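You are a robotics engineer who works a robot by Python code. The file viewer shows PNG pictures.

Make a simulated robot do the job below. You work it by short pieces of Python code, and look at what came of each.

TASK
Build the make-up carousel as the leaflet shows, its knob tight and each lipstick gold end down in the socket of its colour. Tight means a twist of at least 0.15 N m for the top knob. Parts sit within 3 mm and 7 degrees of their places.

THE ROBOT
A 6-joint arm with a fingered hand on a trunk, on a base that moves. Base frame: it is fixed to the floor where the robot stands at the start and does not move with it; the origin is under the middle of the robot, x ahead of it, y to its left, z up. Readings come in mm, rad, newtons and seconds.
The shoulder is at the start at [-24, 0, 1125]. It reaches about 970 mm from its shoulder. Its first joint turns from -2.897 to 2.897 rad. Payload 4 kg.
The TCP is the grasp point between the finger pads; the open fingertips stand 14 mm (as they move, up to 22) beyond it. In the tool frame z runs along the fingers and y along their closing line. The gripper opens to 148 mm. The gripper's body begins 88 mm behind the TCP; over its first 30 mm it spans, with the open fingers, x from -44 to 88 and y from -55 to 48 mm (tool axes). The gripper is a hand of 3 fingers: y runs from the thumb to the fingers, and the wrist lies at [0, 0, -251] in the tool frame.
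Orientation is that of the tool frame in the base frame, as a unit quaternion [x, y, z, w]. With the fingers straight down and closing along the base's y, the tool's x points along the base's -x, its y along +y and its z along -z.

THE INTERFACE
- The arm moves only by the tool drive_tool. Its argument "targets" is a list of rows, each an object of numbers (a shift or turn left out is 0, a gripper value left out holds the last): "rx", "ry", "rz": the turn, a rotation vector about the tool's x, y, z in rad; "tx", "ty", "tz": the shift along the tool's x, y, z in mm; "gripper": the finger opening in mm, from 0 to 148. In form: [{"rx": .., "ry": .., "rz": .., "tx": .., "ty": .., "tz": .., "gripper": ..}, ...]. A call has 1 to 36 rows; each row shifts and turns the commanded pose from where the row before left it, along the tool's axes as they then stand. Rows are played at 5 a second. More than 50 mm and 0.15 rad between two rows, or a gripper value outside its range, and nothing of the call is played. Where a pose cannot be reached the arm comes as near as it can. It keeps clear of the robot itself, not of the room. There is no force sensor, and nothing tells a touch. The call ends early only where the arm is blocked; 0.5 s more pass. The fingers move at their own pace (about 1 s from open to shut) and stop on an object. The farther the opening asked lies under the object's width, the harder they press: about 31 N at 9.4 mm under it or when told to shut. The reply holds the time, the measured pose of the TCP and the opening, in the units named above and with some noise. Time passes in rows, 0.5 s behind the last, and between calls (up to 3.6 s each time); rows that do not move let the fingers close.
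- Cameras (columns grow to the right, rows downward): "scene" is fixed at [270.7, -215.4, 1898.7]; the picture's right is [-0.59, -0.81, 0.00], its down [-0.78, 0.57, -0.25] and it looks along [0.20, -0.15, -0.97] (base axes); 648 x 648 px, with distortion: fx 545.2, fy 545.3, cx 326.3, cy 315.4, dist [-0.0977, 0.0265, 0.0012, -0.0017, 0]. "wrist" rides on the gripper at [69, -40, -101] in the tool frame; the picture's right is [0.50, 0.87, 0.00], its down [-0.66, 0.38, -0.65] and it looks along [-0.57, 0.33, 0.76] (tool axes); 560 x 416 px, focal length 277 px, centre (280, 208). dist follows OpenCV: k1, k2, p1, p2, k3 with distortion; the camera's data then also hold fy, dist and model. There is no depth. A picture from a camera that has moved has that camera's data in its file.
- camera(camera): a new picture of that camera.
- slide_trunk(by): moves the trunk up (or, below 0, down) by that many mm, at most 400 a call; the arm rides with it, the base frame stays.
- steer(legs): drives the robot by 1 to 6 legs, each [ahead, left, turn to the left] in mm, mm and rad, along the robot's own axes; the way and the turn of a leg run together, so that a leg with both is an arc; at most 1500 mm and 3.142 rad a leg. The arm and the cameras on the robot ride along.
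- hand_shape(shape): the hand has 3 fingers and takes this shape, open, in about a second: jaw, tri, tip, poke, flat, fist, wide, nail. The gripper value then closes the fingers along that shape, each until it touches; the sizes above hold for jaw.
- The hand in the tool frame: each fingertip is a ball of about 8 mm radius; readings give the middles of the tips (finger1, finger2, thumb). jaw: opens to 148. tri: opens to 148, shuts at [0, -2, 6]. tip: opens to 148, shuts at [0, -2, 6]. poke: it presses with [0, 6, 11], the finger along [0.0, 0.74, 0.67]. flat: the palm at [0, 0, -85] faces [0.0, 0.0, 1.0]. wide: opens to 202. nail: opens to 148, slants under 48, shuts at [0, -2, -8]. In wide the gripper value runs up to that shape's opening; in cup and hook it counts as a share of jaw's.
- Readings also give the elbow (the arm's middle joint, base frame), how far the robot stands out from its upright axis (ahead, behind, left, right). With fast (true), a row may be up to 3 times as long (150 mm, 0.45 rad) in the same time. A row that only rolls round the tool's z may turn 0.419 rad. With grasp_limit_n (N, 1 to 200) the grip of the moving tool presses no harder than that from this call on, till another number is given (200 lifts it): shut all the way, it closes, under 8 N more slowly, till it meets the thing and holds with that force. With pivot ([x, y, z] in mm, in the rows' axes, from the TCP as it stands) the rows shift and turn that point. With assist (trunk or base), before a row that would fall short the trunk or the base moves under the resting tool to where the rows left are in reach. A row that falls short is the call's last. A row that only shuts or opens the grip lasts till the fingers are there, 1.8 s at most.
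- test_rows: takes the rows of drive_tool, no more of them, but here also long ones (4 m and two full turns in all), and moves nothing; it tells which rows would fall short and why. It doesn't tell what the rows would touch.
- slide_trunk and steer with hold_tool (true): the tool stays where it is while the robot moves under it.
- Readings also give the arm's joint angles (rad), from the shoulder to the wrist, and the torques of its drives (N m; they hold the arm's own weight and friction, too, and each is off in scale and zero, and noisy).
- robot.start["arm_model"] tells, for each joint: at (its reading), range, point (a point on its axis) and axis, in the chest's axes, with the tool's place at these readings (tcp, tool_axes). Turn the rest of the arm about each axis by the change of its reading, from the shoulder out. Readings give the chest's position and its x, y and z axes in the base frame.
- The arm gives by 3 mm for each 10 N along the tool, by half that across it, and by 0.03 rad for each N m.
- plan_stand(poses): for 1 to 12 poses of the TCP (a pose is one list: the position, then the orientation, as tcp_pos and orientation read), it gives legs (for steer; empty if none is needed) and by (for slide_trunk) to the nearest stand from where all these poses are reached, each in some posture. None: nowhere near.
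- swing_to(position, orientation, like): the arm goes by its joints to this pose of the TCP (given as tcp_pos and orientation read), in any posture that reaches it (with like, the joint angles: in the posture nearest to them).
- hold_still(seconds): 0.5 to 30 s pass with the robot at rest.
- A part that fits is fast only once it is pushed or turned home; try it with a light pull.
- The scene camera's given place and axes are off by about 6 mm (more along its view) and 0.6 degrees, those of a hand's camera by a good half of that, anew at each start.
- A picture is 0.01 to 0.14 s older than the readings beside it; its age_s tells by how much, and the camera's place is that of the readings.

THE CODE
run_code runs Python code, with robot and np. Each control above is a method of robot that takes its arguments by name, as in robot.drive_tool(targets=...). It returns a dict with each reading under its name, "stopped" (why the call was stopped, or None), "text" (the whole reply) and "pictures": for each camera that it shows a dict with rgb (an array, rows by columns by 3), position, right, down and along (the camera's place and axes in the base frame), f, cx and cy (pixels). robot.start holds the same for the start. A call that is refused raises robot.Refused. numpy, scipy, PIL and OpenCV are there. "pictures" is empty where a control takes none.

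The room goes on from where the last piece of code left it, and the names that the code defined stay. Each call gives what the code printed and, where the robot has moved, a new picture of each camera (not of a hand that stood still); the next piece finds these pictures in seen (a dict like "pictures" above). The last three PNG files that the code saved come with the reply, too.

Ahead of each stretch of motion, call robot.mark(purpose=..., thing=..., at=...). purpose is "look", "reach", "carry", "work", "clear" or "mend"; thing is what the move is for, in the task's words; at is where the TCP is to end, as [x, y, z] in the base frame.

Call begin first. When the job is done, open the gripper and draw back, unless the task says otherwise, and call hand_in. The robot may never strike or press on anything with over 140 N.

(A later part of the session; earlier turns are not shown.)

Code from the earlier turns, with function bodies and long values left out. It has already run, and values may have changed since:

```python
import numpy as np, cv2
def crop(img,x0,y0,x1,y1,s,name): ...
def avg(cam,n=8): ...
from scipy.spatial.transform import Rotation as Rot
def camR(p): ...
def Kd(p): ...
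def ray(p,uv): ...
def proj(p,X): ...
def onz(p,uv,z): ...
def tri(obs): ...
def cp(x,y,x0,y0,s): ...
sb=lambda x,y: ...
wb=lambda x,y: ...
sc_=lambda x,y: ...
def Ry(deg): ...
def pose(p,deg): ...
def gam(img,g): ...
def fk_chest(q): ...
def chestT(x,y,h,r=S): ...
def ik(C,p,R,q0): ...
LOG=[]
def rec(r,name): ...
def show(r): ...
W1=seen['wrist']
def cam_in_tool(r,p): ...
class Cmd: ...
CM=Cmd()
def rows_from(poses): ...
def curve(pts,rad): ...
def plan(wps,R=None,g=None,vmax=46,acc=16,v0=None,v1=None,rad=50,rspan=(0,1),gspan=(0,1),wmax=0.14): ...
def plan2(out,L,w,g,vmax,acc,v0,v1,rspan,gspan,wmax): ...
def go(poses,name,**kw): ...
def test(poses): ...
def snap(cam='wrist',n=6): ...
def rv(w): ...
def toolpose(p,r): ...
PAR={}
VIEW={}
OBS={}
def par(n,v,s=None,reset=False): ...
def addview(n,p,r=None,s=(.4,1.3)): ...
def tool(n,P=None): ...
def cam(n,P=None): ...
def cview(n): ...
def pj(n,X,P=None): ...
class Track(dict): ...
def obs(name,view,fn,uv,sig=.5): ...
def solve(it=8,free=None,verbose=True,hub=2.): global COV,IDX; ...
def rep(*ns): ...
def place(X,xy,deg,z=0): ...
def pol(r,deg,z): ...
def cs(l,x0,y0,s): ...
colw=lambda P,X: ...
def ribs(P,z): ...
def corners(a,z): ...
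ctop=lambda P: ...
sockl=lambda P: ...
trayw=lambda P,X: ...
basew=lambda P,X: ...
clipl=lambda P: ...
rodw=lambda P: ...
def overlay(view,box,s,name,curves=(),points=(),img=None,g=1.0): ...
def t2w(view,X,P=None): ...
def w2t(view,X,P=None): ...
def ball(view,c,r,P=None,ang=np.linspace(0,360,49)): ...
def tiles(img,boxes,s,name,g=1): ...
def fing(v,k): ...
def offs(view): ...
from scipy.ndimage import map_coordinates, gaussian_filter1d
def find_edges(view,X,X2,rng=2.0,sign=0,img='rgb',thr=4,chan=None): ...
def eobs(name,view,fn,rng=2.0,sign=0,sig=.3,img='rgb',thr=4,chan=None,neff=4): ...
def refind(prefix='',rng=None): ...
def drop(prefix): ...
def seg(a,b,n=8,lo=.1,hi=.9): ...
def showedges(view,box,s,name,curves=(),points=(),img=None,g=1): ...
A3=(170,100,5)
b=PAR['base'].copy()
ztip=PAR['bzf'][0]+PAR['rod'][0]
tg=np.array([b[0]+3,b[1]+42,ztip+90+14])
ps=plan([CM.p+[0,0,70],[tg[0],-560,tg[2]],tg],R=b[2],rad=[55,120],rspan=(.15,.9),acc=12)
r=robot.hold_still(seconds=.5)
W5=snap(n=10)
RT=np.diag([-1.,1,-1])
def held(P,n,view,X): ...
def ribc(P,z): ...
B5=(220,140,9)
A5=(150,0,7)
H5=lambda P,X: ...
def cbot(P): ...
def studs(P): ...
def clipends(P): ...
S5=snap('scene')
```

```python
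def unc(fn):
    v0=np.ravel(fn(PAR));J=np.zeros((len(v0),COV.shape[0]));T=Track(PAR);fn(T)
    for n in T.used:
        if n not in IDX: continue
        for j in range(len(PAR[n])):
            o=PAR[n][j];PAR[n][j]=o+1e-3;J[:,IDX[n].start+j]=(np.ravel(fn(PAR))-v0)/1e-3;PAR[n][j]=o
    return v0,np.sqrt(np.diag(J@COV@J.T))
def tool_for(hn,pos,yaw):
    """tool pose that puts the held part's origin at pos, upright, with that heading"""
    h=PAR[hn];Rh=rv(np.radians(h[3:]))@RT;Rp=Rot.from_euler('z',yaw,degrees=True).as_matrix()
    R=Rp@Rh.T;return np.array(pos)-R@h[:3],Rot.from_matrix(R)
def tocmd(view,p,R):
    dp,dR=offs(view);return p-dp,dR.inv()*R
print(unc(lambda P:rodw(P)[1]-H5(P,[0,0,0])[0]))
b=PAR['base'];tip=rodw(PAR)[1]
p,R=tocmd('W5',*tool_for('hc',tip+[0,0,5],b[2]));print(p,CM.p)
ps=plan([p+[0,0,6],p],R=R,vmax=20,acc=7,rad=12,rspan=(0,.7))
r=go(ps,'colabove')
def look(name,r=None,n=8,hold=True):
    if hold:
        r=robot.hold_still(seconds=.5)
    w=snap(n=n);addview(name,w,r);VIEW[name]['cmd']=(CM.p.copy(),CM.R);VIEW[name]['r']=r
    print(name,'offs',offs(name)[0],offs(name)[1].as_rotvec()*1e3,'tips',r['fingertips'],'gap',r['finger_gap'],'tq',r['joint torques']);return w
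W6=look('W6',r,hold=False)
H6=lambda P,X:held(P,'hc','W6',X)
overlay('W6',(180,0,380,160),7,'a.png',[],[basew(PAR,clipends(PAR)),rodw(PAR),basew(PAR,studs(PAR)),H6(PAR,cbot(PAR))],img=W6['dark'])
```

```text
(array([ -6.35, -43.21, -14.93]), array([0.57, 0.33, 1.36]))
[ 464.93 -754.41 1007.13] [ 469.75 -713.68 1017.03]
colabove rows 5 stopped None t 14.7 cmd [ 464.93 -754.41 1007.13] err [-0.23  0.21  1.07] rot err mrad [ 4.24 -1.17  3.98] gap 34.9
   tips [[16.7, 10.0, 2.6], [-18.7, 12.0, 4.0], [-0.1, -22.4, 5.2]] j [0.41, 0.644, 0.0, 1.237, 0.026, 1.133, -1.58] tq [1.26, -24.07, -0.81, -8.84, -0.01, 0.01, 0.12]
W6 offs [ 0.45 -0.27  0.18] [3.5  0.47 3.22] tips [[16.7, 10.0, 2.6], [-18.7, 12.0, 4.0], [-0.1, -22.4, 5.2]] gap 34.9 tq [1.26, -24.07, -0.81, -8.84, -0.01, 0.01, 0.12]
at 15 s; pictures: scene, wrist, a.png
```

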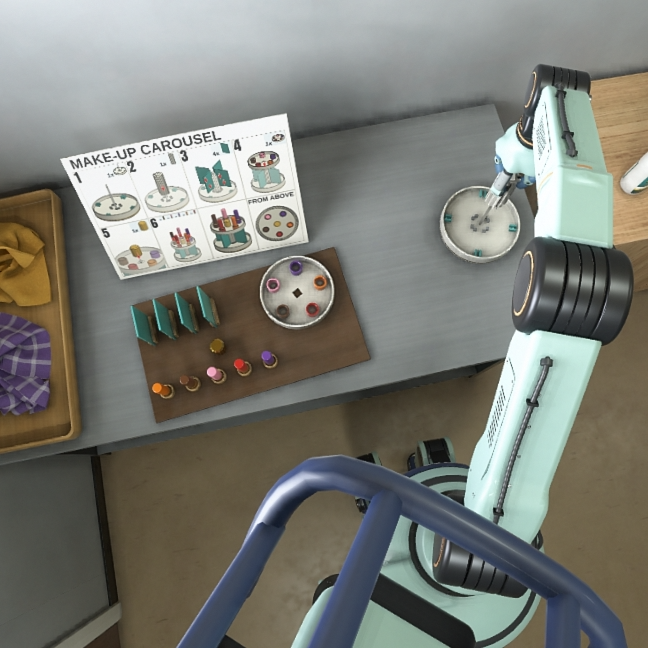

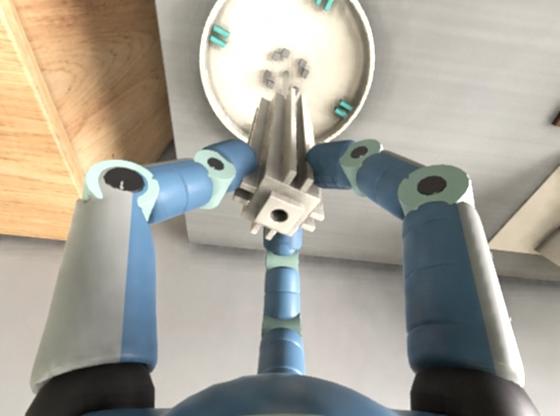

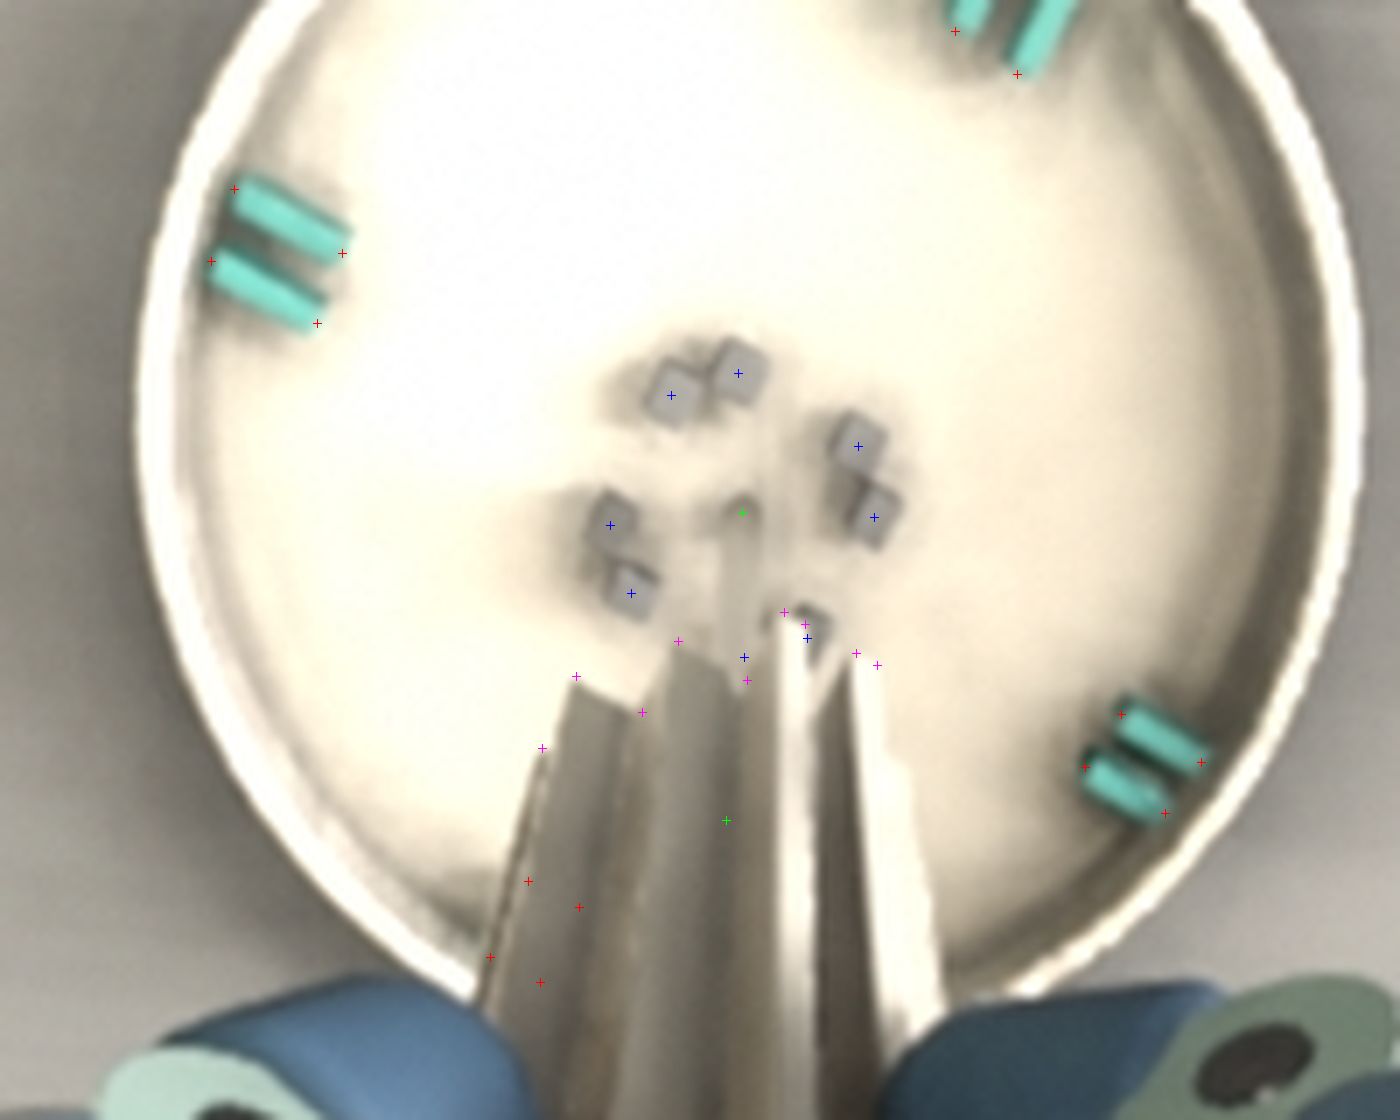

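```python
A6=(180,0,7)
obs('W6 studs','W6',lambda P:basew(P,studs(P)[[0,1,2,3,6,7]]),cs([(674,394),(740,371),(859,443),(877,517),(633,591),(611,523)],*A6),.5)
obs('W6 clips','W6',lambda P:basew(P,clipends(P)[[4,5,6,7,8,10,12,13,14,15]]),cs([(1088,768),(1167,812),(1123,712),(1206,762),(1022,75),(960,33),(346,250),(236,190),(321,320),(212,263)],*A6),.6)
par('bRo',83);par('bRi',79.5);par('bzr',18)
def brim(k,a0,a1,n=14): return lambda P:basew(P,pol(P[k][0],np.linspace(a0,a1,n+1),P['bzr'][0]))
overlay('W6',(180,0,400,160),6,'a.png',[brim('bRo',0,360,72)(PAR),brim('bRi',0,360,72)(PAR)],[basew(PAR,pol(PAR['bRo'][0],np.arange(0,360,30),PAR['bzr'][0])),basew(PAR,pol(PAR['bRo'][0],0,PAR['bzr'][0]))])
overlay('W1',(170,175,300,305),7,'b.png',[brim('bRo',0,360,72)(PAR),brim('bRi',0,360,72)(PAR)],[basew(PAR,pol(PAR['bRo'][0],np.arange(0,360,30),PAR['bzr'][0])),basew(PAR,pol(PAR['bRo'][0],0,PAR['bzr'][0]))])
overlay('S',(425,170,535,280),8,'c.png',[brim('bRo',0,360,72)(PAR),brim('bRi',0,360,72)(PAR)],[basew(PAR,pol(PAR['bRo'][0],np.arange(0,360,30),PAR['bzr'][0])),basew(PAR,pol(PAR['bRo'][0],0,PAR['bzr'][0]))])
```

```text
at 15 s; pictures: a.png, b.png, c.png
```

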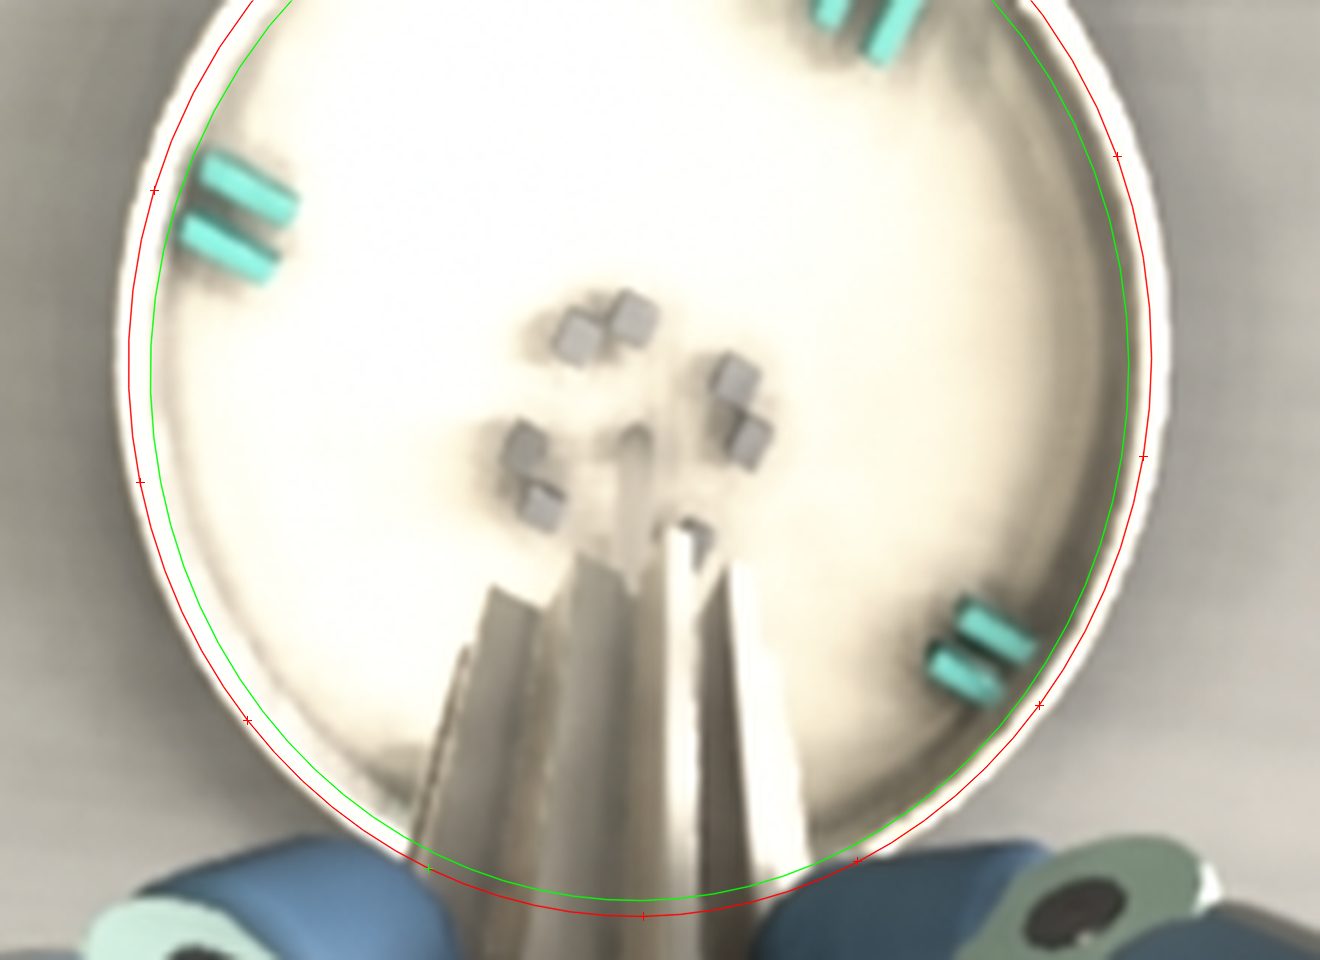

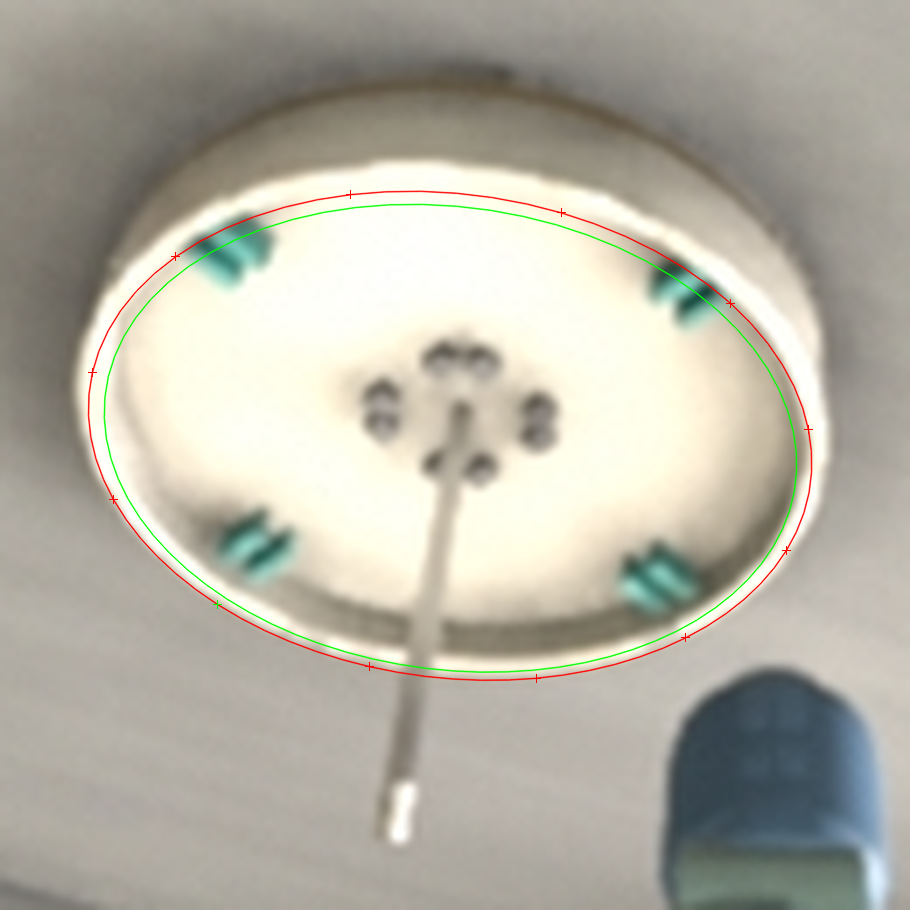

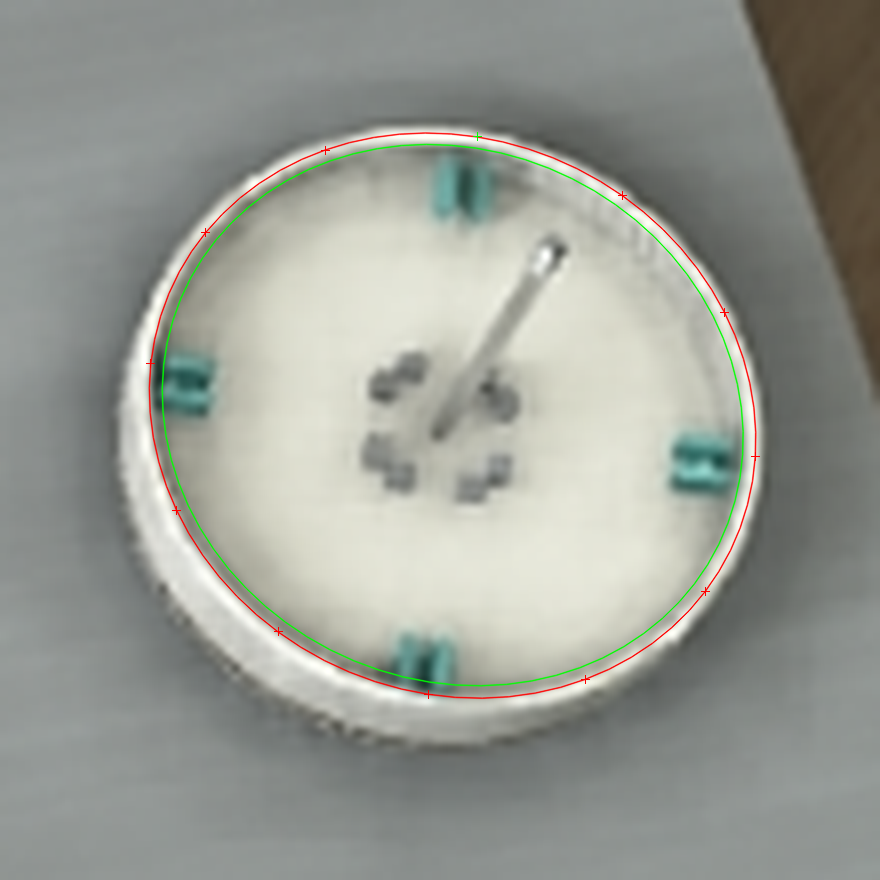

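```python
PAR['bRo'][:]=86.3;PAR['bRi'][:]=82.5;PAR['bzr'][:]=13.5
def rimedges(v,arcs,rng=2.5):
    for i,(a0,a1,inner) in enumerate(arcs):
        eobs(f'{v} rimo{i}',v,brim('bRo',a0,a1),rng,-1,sig=.4)
        if inner: eobs(f'{v} rimi{i}',v,brim('bRi',a0,a1),rng,1,sig=.4)
for it in range(2):
    rimedges('W6',[(68,165,1),(262,355,1)]);rimedges('W5',[(100,165,1),(262,350,1)])
    rimedges('W1',[(35,125,1),(-60,15,1),(160,260,0)]);rimedges('S',[(-130,60,0),(60,200,1)],1.5)
    solve(verbose=False)
drop('S rimo1')
solve();rep('mt','mr','zm','cH','hc','base','bzf','rod','bs','bRc','bzc','bRo','bRi','bzr')
print(unc(lambda P:rodw(P)[1]-H6(P,[0,0,0])[0]), unc(lambda P:H6(P,[0,0,100])[0]-H6(P,[0,0,0])[0]))
showedges('W6',(180,0,400,160),6,'a.png',points=[basew(PAR,clipends(PAR)),rodw(PAR),basew(PAR,studs(PAR)),H6(PAR,cbot(PAR))])
showedges('W1',(170,175,300,305),7,'b.png',points=[basew(PAR,clipends(PAR)),rodw(PAR),basew(PAR,studs(PAR))],img=W1['rgb'])
```

```text
{'W2 ribs': 1.1, 'W2 cor': 0.7, 'W2 cbot': 0.4, 'W2 hole': 0.1, 'W0 hole': 0.4, 'S hole': 0.5, 'S lpurple': 0.2, 'W0 lpurple': 0.3, 'S lred': 0.0, 'W0 lred': 0.1, 'S lpink': 0.2, 'W0 lpink': 0.2, 'S lbrown': 0.2, 'W0 lbrown': 0.3, 'S lorange': 0.1, 'W0 lorange': 0.3, 'W2 lpurple': 0.2, 'W2 sock': 0.8, 'W0 sock': 1.1, 'S sock': 0.6, 'W2 thole': 0.5, 'S thole': 0.9, 'W1 clips': 1.1, 'S clips': 0.4, 'W1 rod': 1.0, 'S rod': 0.4, 'W2 knob': 0.1, 'S knob': 0.2, 'Sm1': 0.5, 'W0m1': 0.9, 'Sm2': 0.3, 'W0m2': 0.2, 'Sm3': 0.4, 'W1m3': 0.5, 'fa': 1.4, 'fb': 0.4, 'fc': 0.8, 'fd': 0.3, 'fe': 0.0, 'ff': 0.3, 'W3 ribs': 0.8, 'W3 cor': 0.8, 'W3 hole': 0.7, 'W3 lpurple': 0.1, 'W3 thole': 0.7, 'W3 sock': 0.8, 'W3 peg': 0.4, 'W3 cbot': 0.6, 'W5 ribs': 0.5, 'W5 cor': 1.3, 'W5 peg': 1.0, 'W5 hole': 0.6, 'W5 cbot': 0.7, 'W5 studs': 0.6,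 'W5 rod': 0.4, 'W5 clips': 0.6, 'W6 studs': 0.4, 'W6 clips': 0.4, 'W6 rimo0': 0.5, 'W6 rimi0': 0.7, 'W6 rimo1': 0.3, 'W6 rimi1': 1.3, 'W5 rimo0': 0.5, 'W5 rimi0': 0.6, 'W5 rimo1': 0.4, 'W5 rimi1': 0.7, 'W1 rimo0': 0.3, 'W1 rimi0': 0.4, 'W1 rimo1': 0.5, 'W1 rimi1': 1.4, 'W1 rimo2': 0.3, 'S rimo0': 0.2, 'S rimi1': 0.3}
mt [-0.31 -0.71  0.33] +- [0.78 0.52 2.18]
mr [ 0.65 -5.12 -5.6 ] +- [1.04 1.26 0.76]
zm [787.65] +- [2.48]
cH [99.98] +- [0.66]
hc [ 1.01  1.94 89.33 -1.68  0.5  -2.46] +- [0.86 0.51 2.45 0.1  0.13 0.16]
base [ 466.42 -755.67  -45.36] +- [0.96 0.43 0.12]
bzf [798.64] +- [2.46]
rod [114.8] +- [1.03]
bs [16.84  9.78  4.36] +- [0.14 0.14 1.  ]
bRc [71.61] +- [0.21]
bzc [8.76] +- [0.94]
bRo [86.76] +- [0.21]
bRi [81.67] +- [0.21]
bzr [13.12] +- [0.91]
(array([ 1.97, -0.76, -4.5 ]), array([0.52, 0.28, 1.29])) (array([  0.34,  -0.24, 100.  ]), array([0.25, 0.2 , 0.  ]))
at 15 s; pictures: a.png, b.png
```

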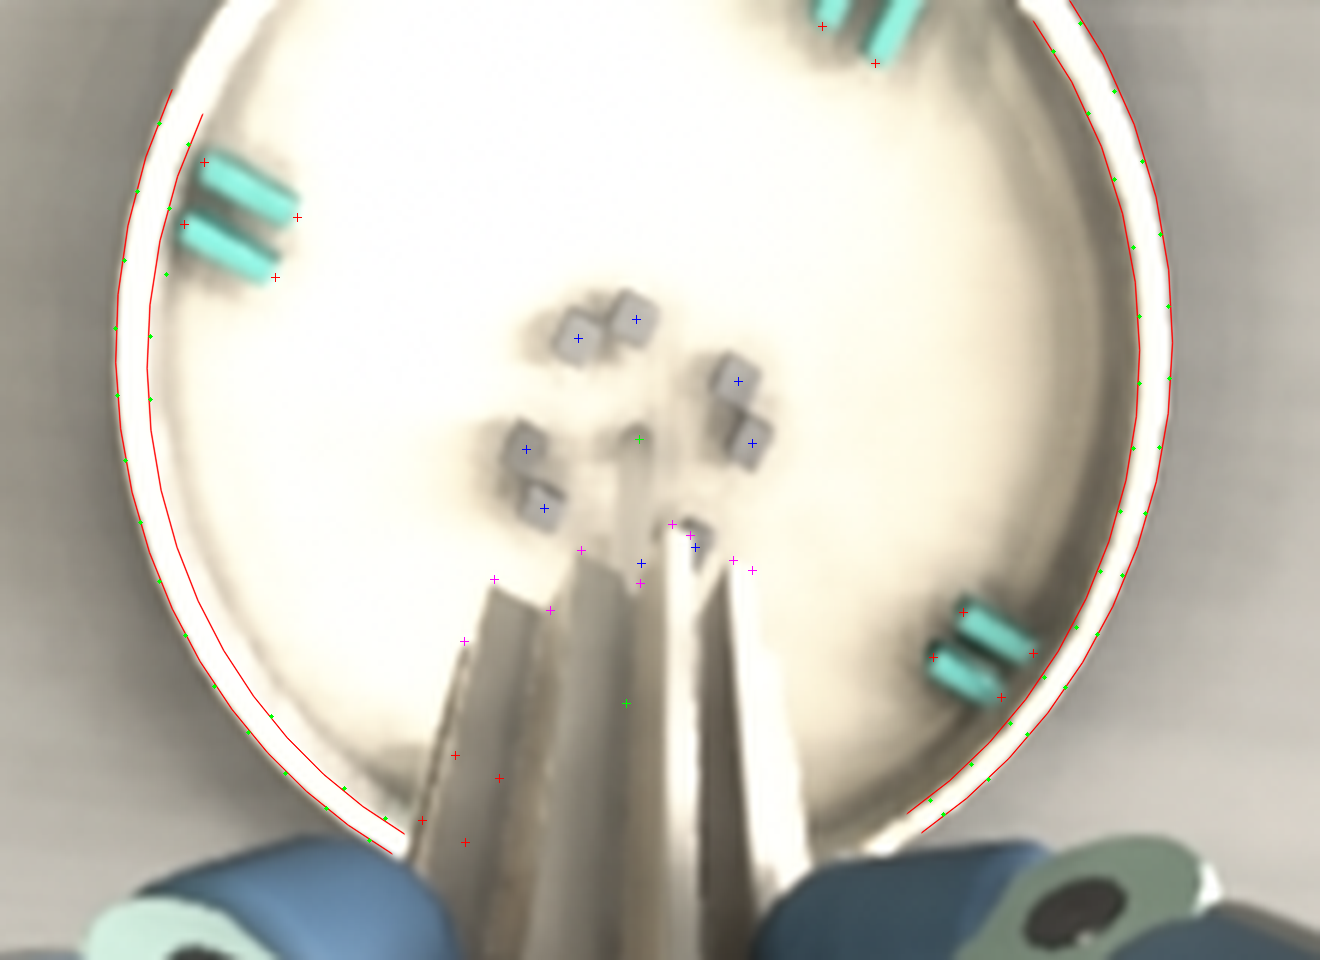

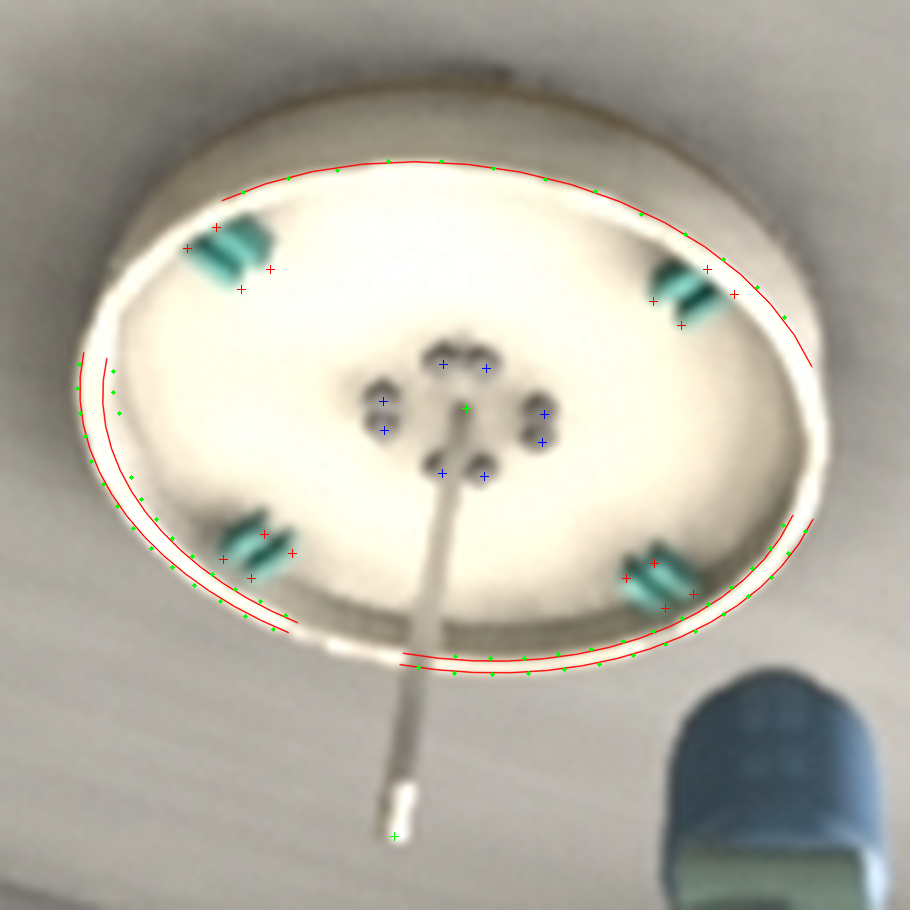

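```python
tiles(np.hstack([W5['dark'],W6['dark']]),[(240,80,320,160),(800,80,880,160)],9,'a.png')
tiles(np.hstack([W5['dark'],W6['dark']]),[(230,160,330,245),(790,160,890,245)],7,'b.png')
tiles(np.hstack([W5['rgb'],W6['rgb']]),[(240,80,320,160),(800,80,880,160)],9,'c.png',2)
```

```text
at 15 s; pictures: a.png, b.png, c.png
```

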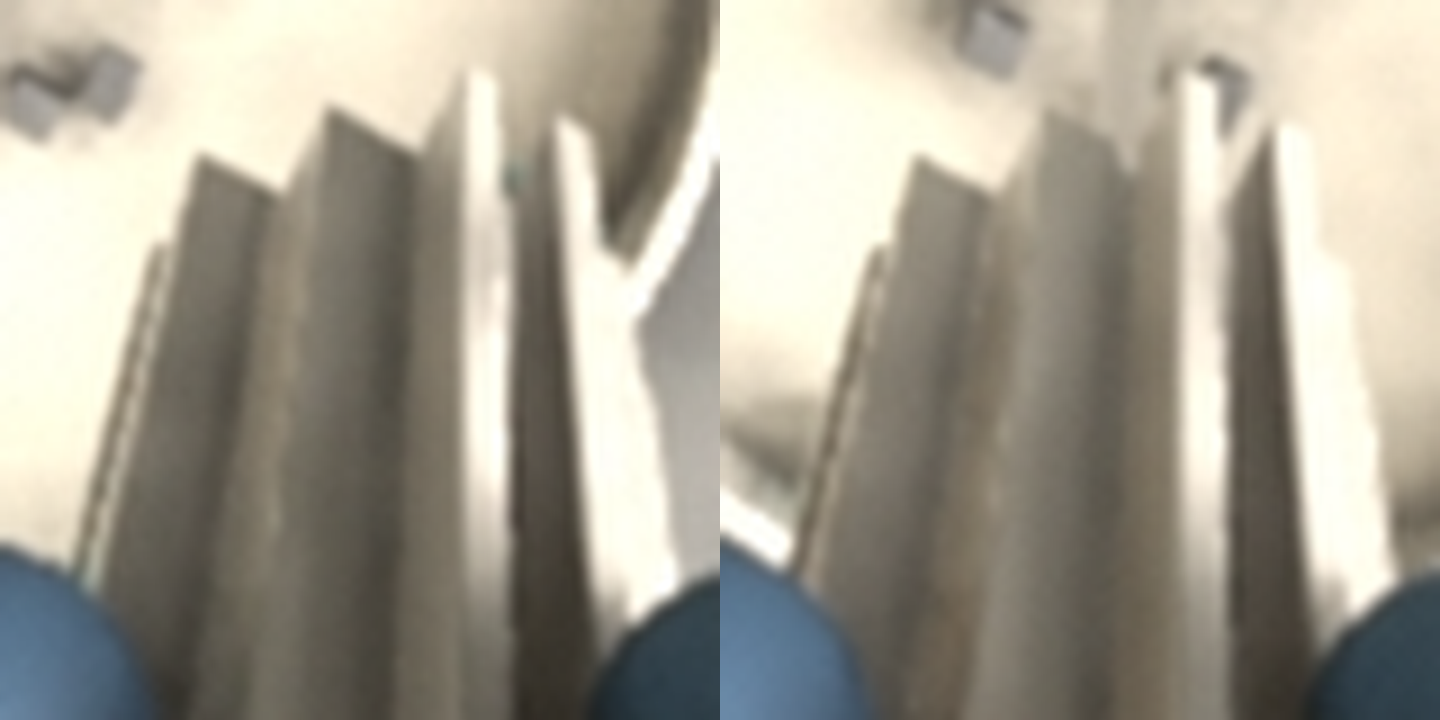

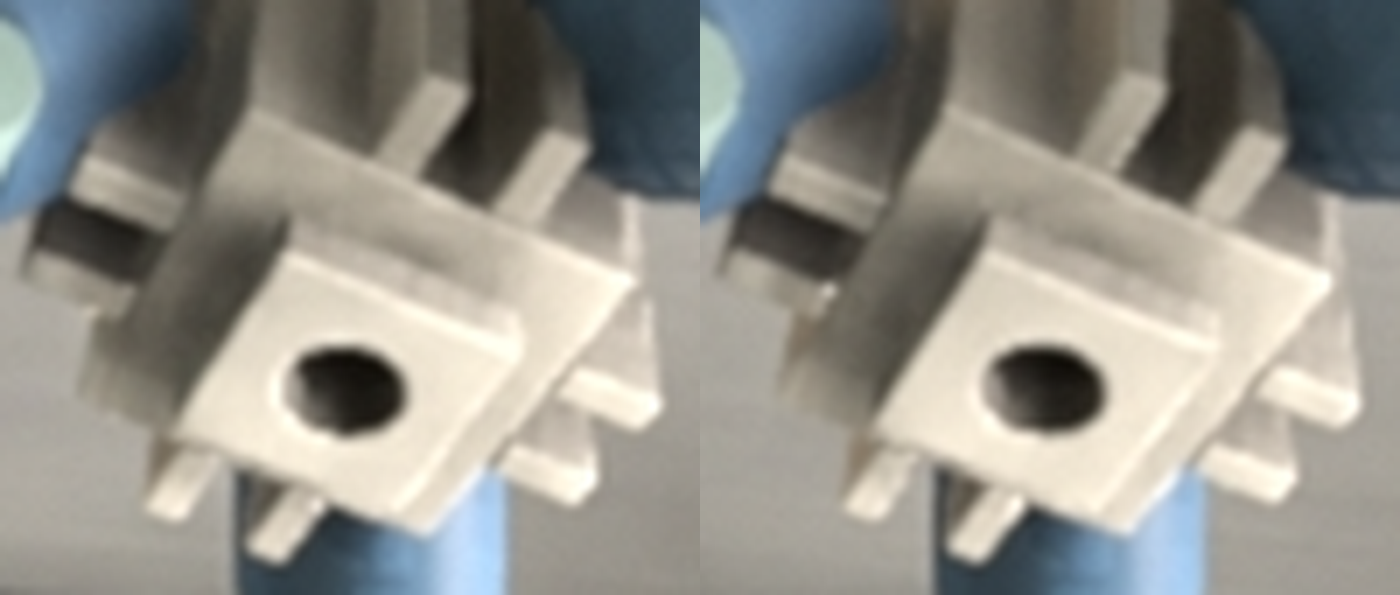

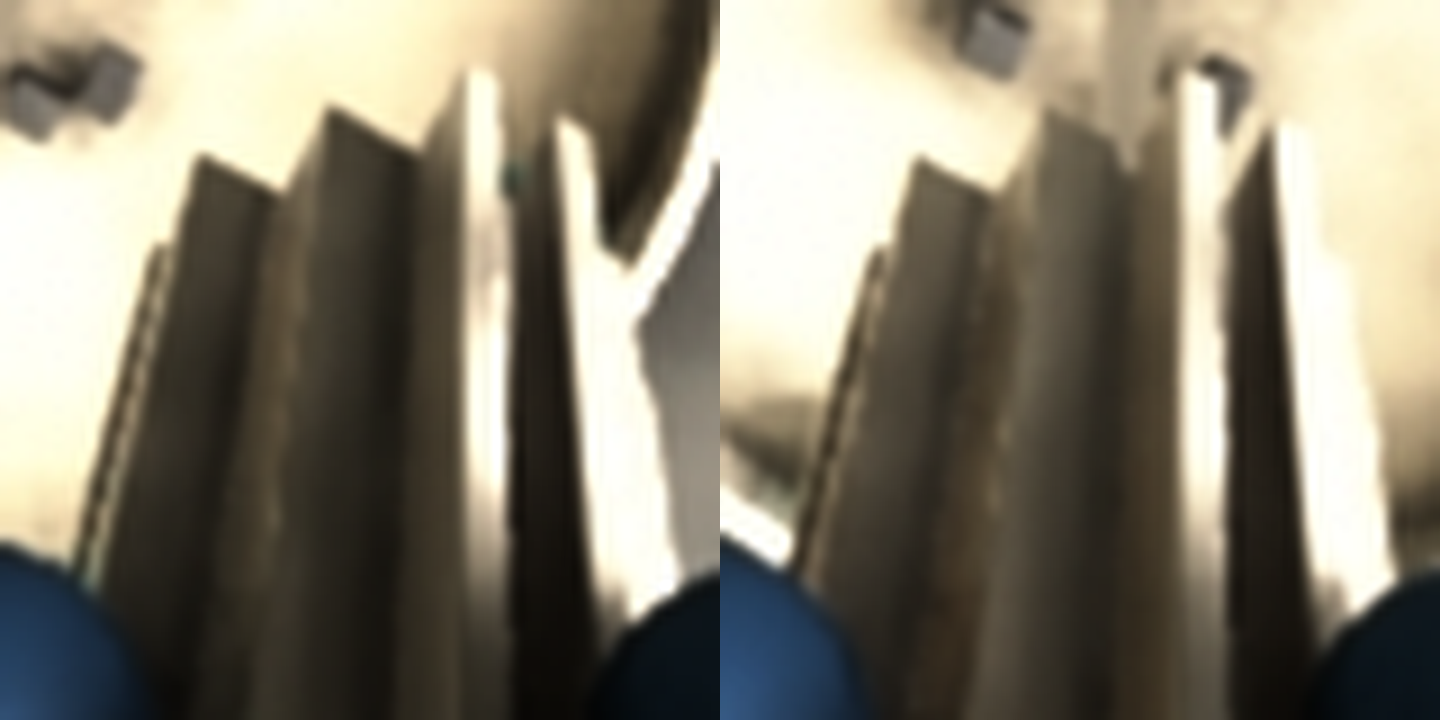

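```python
drop('W6 rimi1');drop('W1 rimi1');drop('W5 rimi1');solve(verbose=False)
b=PAR['base'];tip=rodw(PAR)[1]
p,R=tocmd('W6',*tool_for('hc',tip+[0,0,2.0],b[2]));print(p-CM.p,(R*CM.R.inv()).as_rotvec()*1e3)
r=go([(p,R,None)],'colfine')
W7=look('W7',r)
H7=lambda P,X:held(P,'hc','W7',X)
def rimedges(v,arcs,rng=2.5):
    for i,(a0,a1,inner) in enumerate(arcs):
        eobs(f'{v} rimo{i}',v,brim('bRo',a0,a1),rng,-1,sig=.3)
        if inner: eobs(f'{v} rimi{i}',v,brim('bRi',a0,a1),rng,1,sig=.4)
def track(dst,src,name,fn,half=5,sig=.3):
    """points of a static thing, followed from one view to a near one by their patches"""
    a=cv2.cvtColor(VIEW[src]['p']['rgb'],cv2.COLOR_RGB2GRAY).astype(np.float32);b_=cv2.cvtColor(VIEW[dst]['p']['rgb'],cv2.COLOR_RGB2GRAY).astype(np.float32)
    X=fn(PAR);u0=pj(src,X);u1=pj(dst,X);out=[]
    for p0,p1 in zip(u0,u1):
        g=np.arange(-half,half+.01,.25);gx,gy=np.meshgrid(g,g);T=map_coordinates(a,[p0[1]+gy,p0[0]+gx],order=3,mode='nearest')
        g=np.arange(-half-3,half+3.01,.25);gx,gy=np.meshgrid(g,g);I=map_coordinates(b_,[p1[1]+gy,p1[0]+gx],order=3,mode='nearest')
        m=cv2.matchTemplate(I,T,cv2.TM_CCOEFF_NORMED);m=cv2.resize(m,None,fx=5,fy=5,interpolation=cv2.INTER_CUBIC);j,i=np.unravel_index(m.argmax(),m.shape)
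        out.append(p1+(np.array([i,j])-2)/20-3)
    out=np.array(out)
    OBS[name]=lambda P:((pj(dst,fn(P),P)-out-(pj(src,fn(P),P)-u0))/sig).ravel()
    return out-u1
print(track('W7','W6','W7 trk',lambda P:basew(P,np.r_[studs(P)[[0,2,7]],clipl(P)[[1,3]]]),half=8,sig=.2))
rimedges('W7',[(68,165,1),(262,355,0)]);solve(verbose=False)
print(unc(lambda P:rodw(P)[1]-H7(P,[0,0,0])[0]), unc(lambda P:H7(P,[0,0,100])[0]-H7(P,[0,0,0])[0]),offs('W7')[0])
showedges('W7',(180,0,400,160),6,'a.png',points=[basew(PAR,clipends(PAR)),rodw(PAR),basew(PAR,studs(PAR)),H7(PAR,cbot(PAR))])
```

```text
[ 1.74 -0.66 -2.83] [-2.79 -3.4  -4.51]
colfine rows 1 stopped None t 15.2 cmd [ 466.66 -755.07 1004.3 ] err [-0.16 -1.83  1.3 ] rot err mrad [ 0.85 -1.79 -2.16] gap 34.9
   tips [[16.7, 10.0, 2.6], [-18.7, 12.0, 4.0], [-0.1, -22.4, 5.2]] j [0.41, 0.648, 0.0, 1.241, 0.026, 1.119, -1.571] tq [1.57, -23.77, -0.73, -8.31, 0.14, -0.02, 0.11]
W7 offs [ 1.03 -1.09  0.62] [ 2.2  -2.92 -1.92] tips [[16.7, 10.0, 2.6], [-18.7, 12.0, 4.0], [-0.1, -22.4, 5.2]] gap 34.9 tq [1.96, -22.98, -0.72, -8.67, 0.07, 0.06, 0.05]
[[ 0.6   0.4 ]
 [-0.05  0.35]
 [ 0.85  0.6 ]
 [ 0.65  0.6 ]
 [ 1.35  0.9 ]]
(array([-0.36,  1.11, -2.71]), array([0.52, 0.28, 1.29])) (array([ -0.26,   0.14, 100.  ]), array([0.25, 0.2 , 0.  ])) [ 0.7  -1.3   0.82]
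at 16 s; pictures: scene, wrist, a.png
```

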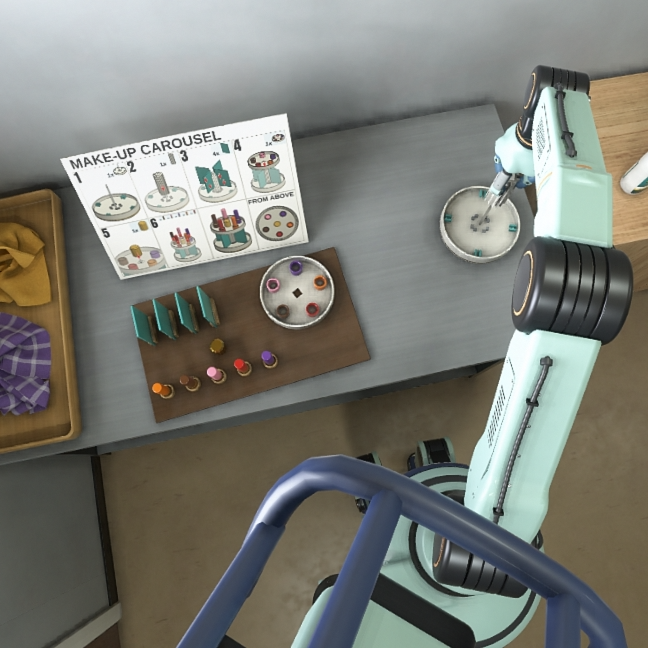

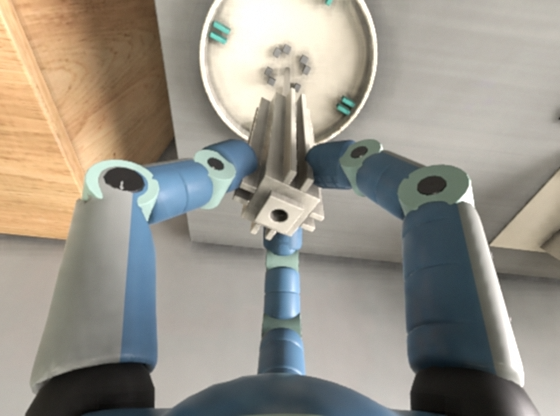

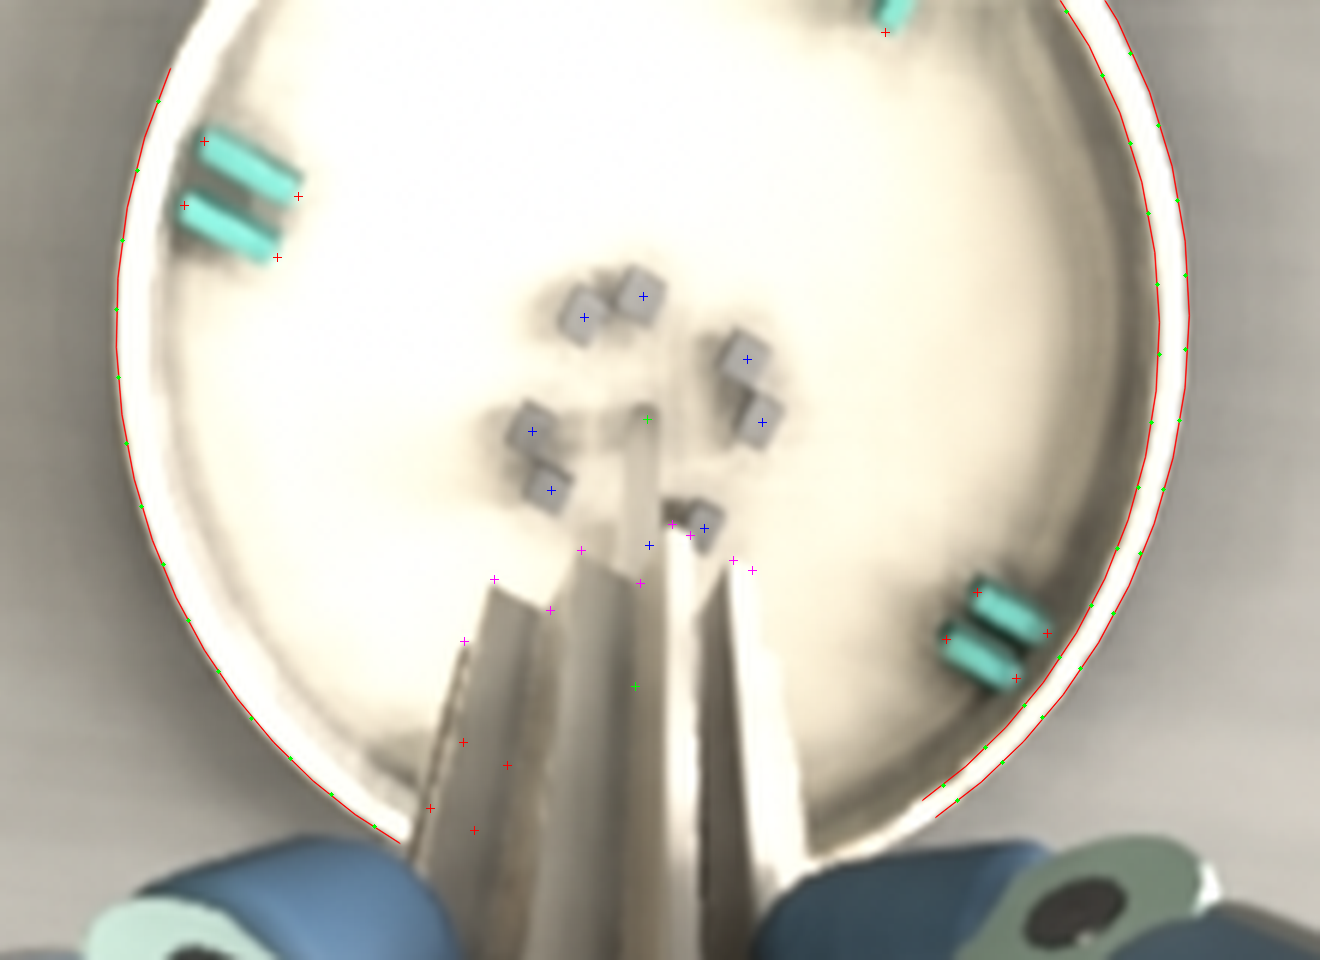

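```python
np.set_printoptions(precision=2)
allr=[(n,r) for n,r in LOG[1:]]+[('W7',dict(VIEW['W7']['r'],cmd=VIEW['W7']['cmd']))]
Cs=np.mean([r['chest position'] for n,r in allr],0);Ax=np.mean([r['chest axes'] for n,r in allr],0)
U,_,Vt=np.linalg.svd(Ax.T);C=np.eye(4);C[:3,:3]=U@Vt;C[:3,3]=Cs
for n,r in allr:
    q,e=ik(C,r['cmd'][0],r['cmd'][1],r['joint angles']); T=C@fk_chest(r['joint angles'])
    print(n,'chest',np.array(r['chest position'])-Cs,r['robot x, y, heading'],'dq mrad',((np.array(r['joint angles'])-q)*1e3).round(1),'fk-tcp',T[:3,3]-r['tcp_pos'])
```

```text
precol chest [-0.01 -0.03  0.  ] [71.4, -308.1, -0.42] dq mrad [-3.4 -1.2  0.  -7.2 -6.9 11.3  7.2] fk-tcp [-1.12  0.67 -0.16]
colgrasp0 chest [-0.01  0.07  0.  ] [71.4, -308.1, -0.42] dq mrad [-0.7 -1.2  0.  -3.8 -3.5  5.7  7.8] fk-tcp [-0.61  0.09  0.89]
colclose chest [-0.01  0.07  0.  ] [71.4, -308.1, -0.42] dq mrad [-2.  -4.6  0.  -1.4 -2.4  4.8  7. ] fk-tcp [1.24 0.87 1.28]
colcarry chest [-0.01 -0.03  0.  ] [71.4, -308.1, -0.42] dq mrad [ 0.6  3.   0.  -8.8  4.3  6.4 -0.6] fk-tcp [0.21 0.14 0.24]
colabove chest [-0.01  0.07  0.  ] [71.4, -308.1, -0.42] dq mrad [ 1.  -0.   0.  -5.3  2.9  7.4 -4.6] fk-tcp [ 0.36 -0.17  0.68]
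colfine chest [ 0.09 -0.13  0.  ] [71.4, -308.2, -0.42] dq mrad [ 2.4 -0.6  0.  -1.2  2.4  2.2 -1.3] fk-tcp [-0.55  1.2  -0.48]
W7 chest [-0.01 -0.03  0.  ] [71.4, -308.1, -0.42] dq mrad [ 2.4 -2.6  0.  -1.2  2.4  2.2 -1.3] fk-tcp [-0.34  0.97  0.46]
at 16 s; pictures: none, as the robot has not moved
```

```python
d=rodw(PAR)[1]-H7(PAR,[0,0,0])[0]
p=CM.p+[d[0],d[1],0]
r=go([(p+[0,0,-1.0],CM.R,None),(p+[0,0,-2.5],CM.R,None),(p+[0,0,-4.5],CM.R,None),(p+[0,0,-7],CM.R,None)],'colstart')
W8=look('W8',r)
H8=lambda P,X:held(P,'hc','W8',X)
print(track('W8','W7','W8 trk',lambda P:basew(P,np.r_[studs(P)[[0,2,7]],clipl(P)[[1,3]]]),half=8,sig=.2))
rimedges('W8',[(68,165,1),(262,355,0)]);solve(verbose=False)
print(unc(lambda P:rodw(P)[1]-H8(P,[0,0,0])[0]), unc(lambda P:H8(P,[0,0,100])[0]-H8(P,[0,0,0])[0]),offs('W8')[0])
showedges('W8',(180,0,400,250),5,'a.png',points=[basew(PAR,clipends(PAR)),rodw(PAR),basew(PAR,studs(PAR)),H8(PAR,cbot(PAR)),H8(PAR,ribc(PAR,PAR['cH'][0]))])
```

```text
colstart rows 4 stopped None t 17.0 cmd [ 466.31 -753.96  997.3 ] err [ 0.39 -1.04  1.5 ] rot err mrad [ 2.68 -2.61 -2.16] gap 34.6
   tips [[17.0, 10.4, 4.7], [-18.0, 10.8, 3.7], [-0.1, -22.4, 5.2]] j [0.407, 0.651, 0.0, 1.255, 0.026, 1.101, -1.569] tq [1.71, -22.58, -0.88, -8.67, 0.05, -0.01, 0.08]
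W8 offs [ 0.43 -0.98  0.52] [ 1.74 -2.79 -2.25] tips [[17.0, 10.4, 4.7], [-18.0, 10.8, 3.7], [-0.1, -22.4, 5.2]] gap 34.7 tq [1.86, -23.07, -0.56, -8.62, 0.05, 0.09, 0.08]
[[-0.15 -0.75]
 [ 0.6  -0.65]
 [-0.6  -0.85]
 [-0.1  -0.45]
 [-0.15 -0.65]]
(array([-0.3 , -0.25,  4.76]), array([0.52, 0.28, 1.28])) (array([ -0.41,   0.15, 100.  ]), array([0.25, 0.2 , 0.  ])) [ 0.75 -1.02  0.43]
at 17 s; pictures: scene, wrist, a.png
```

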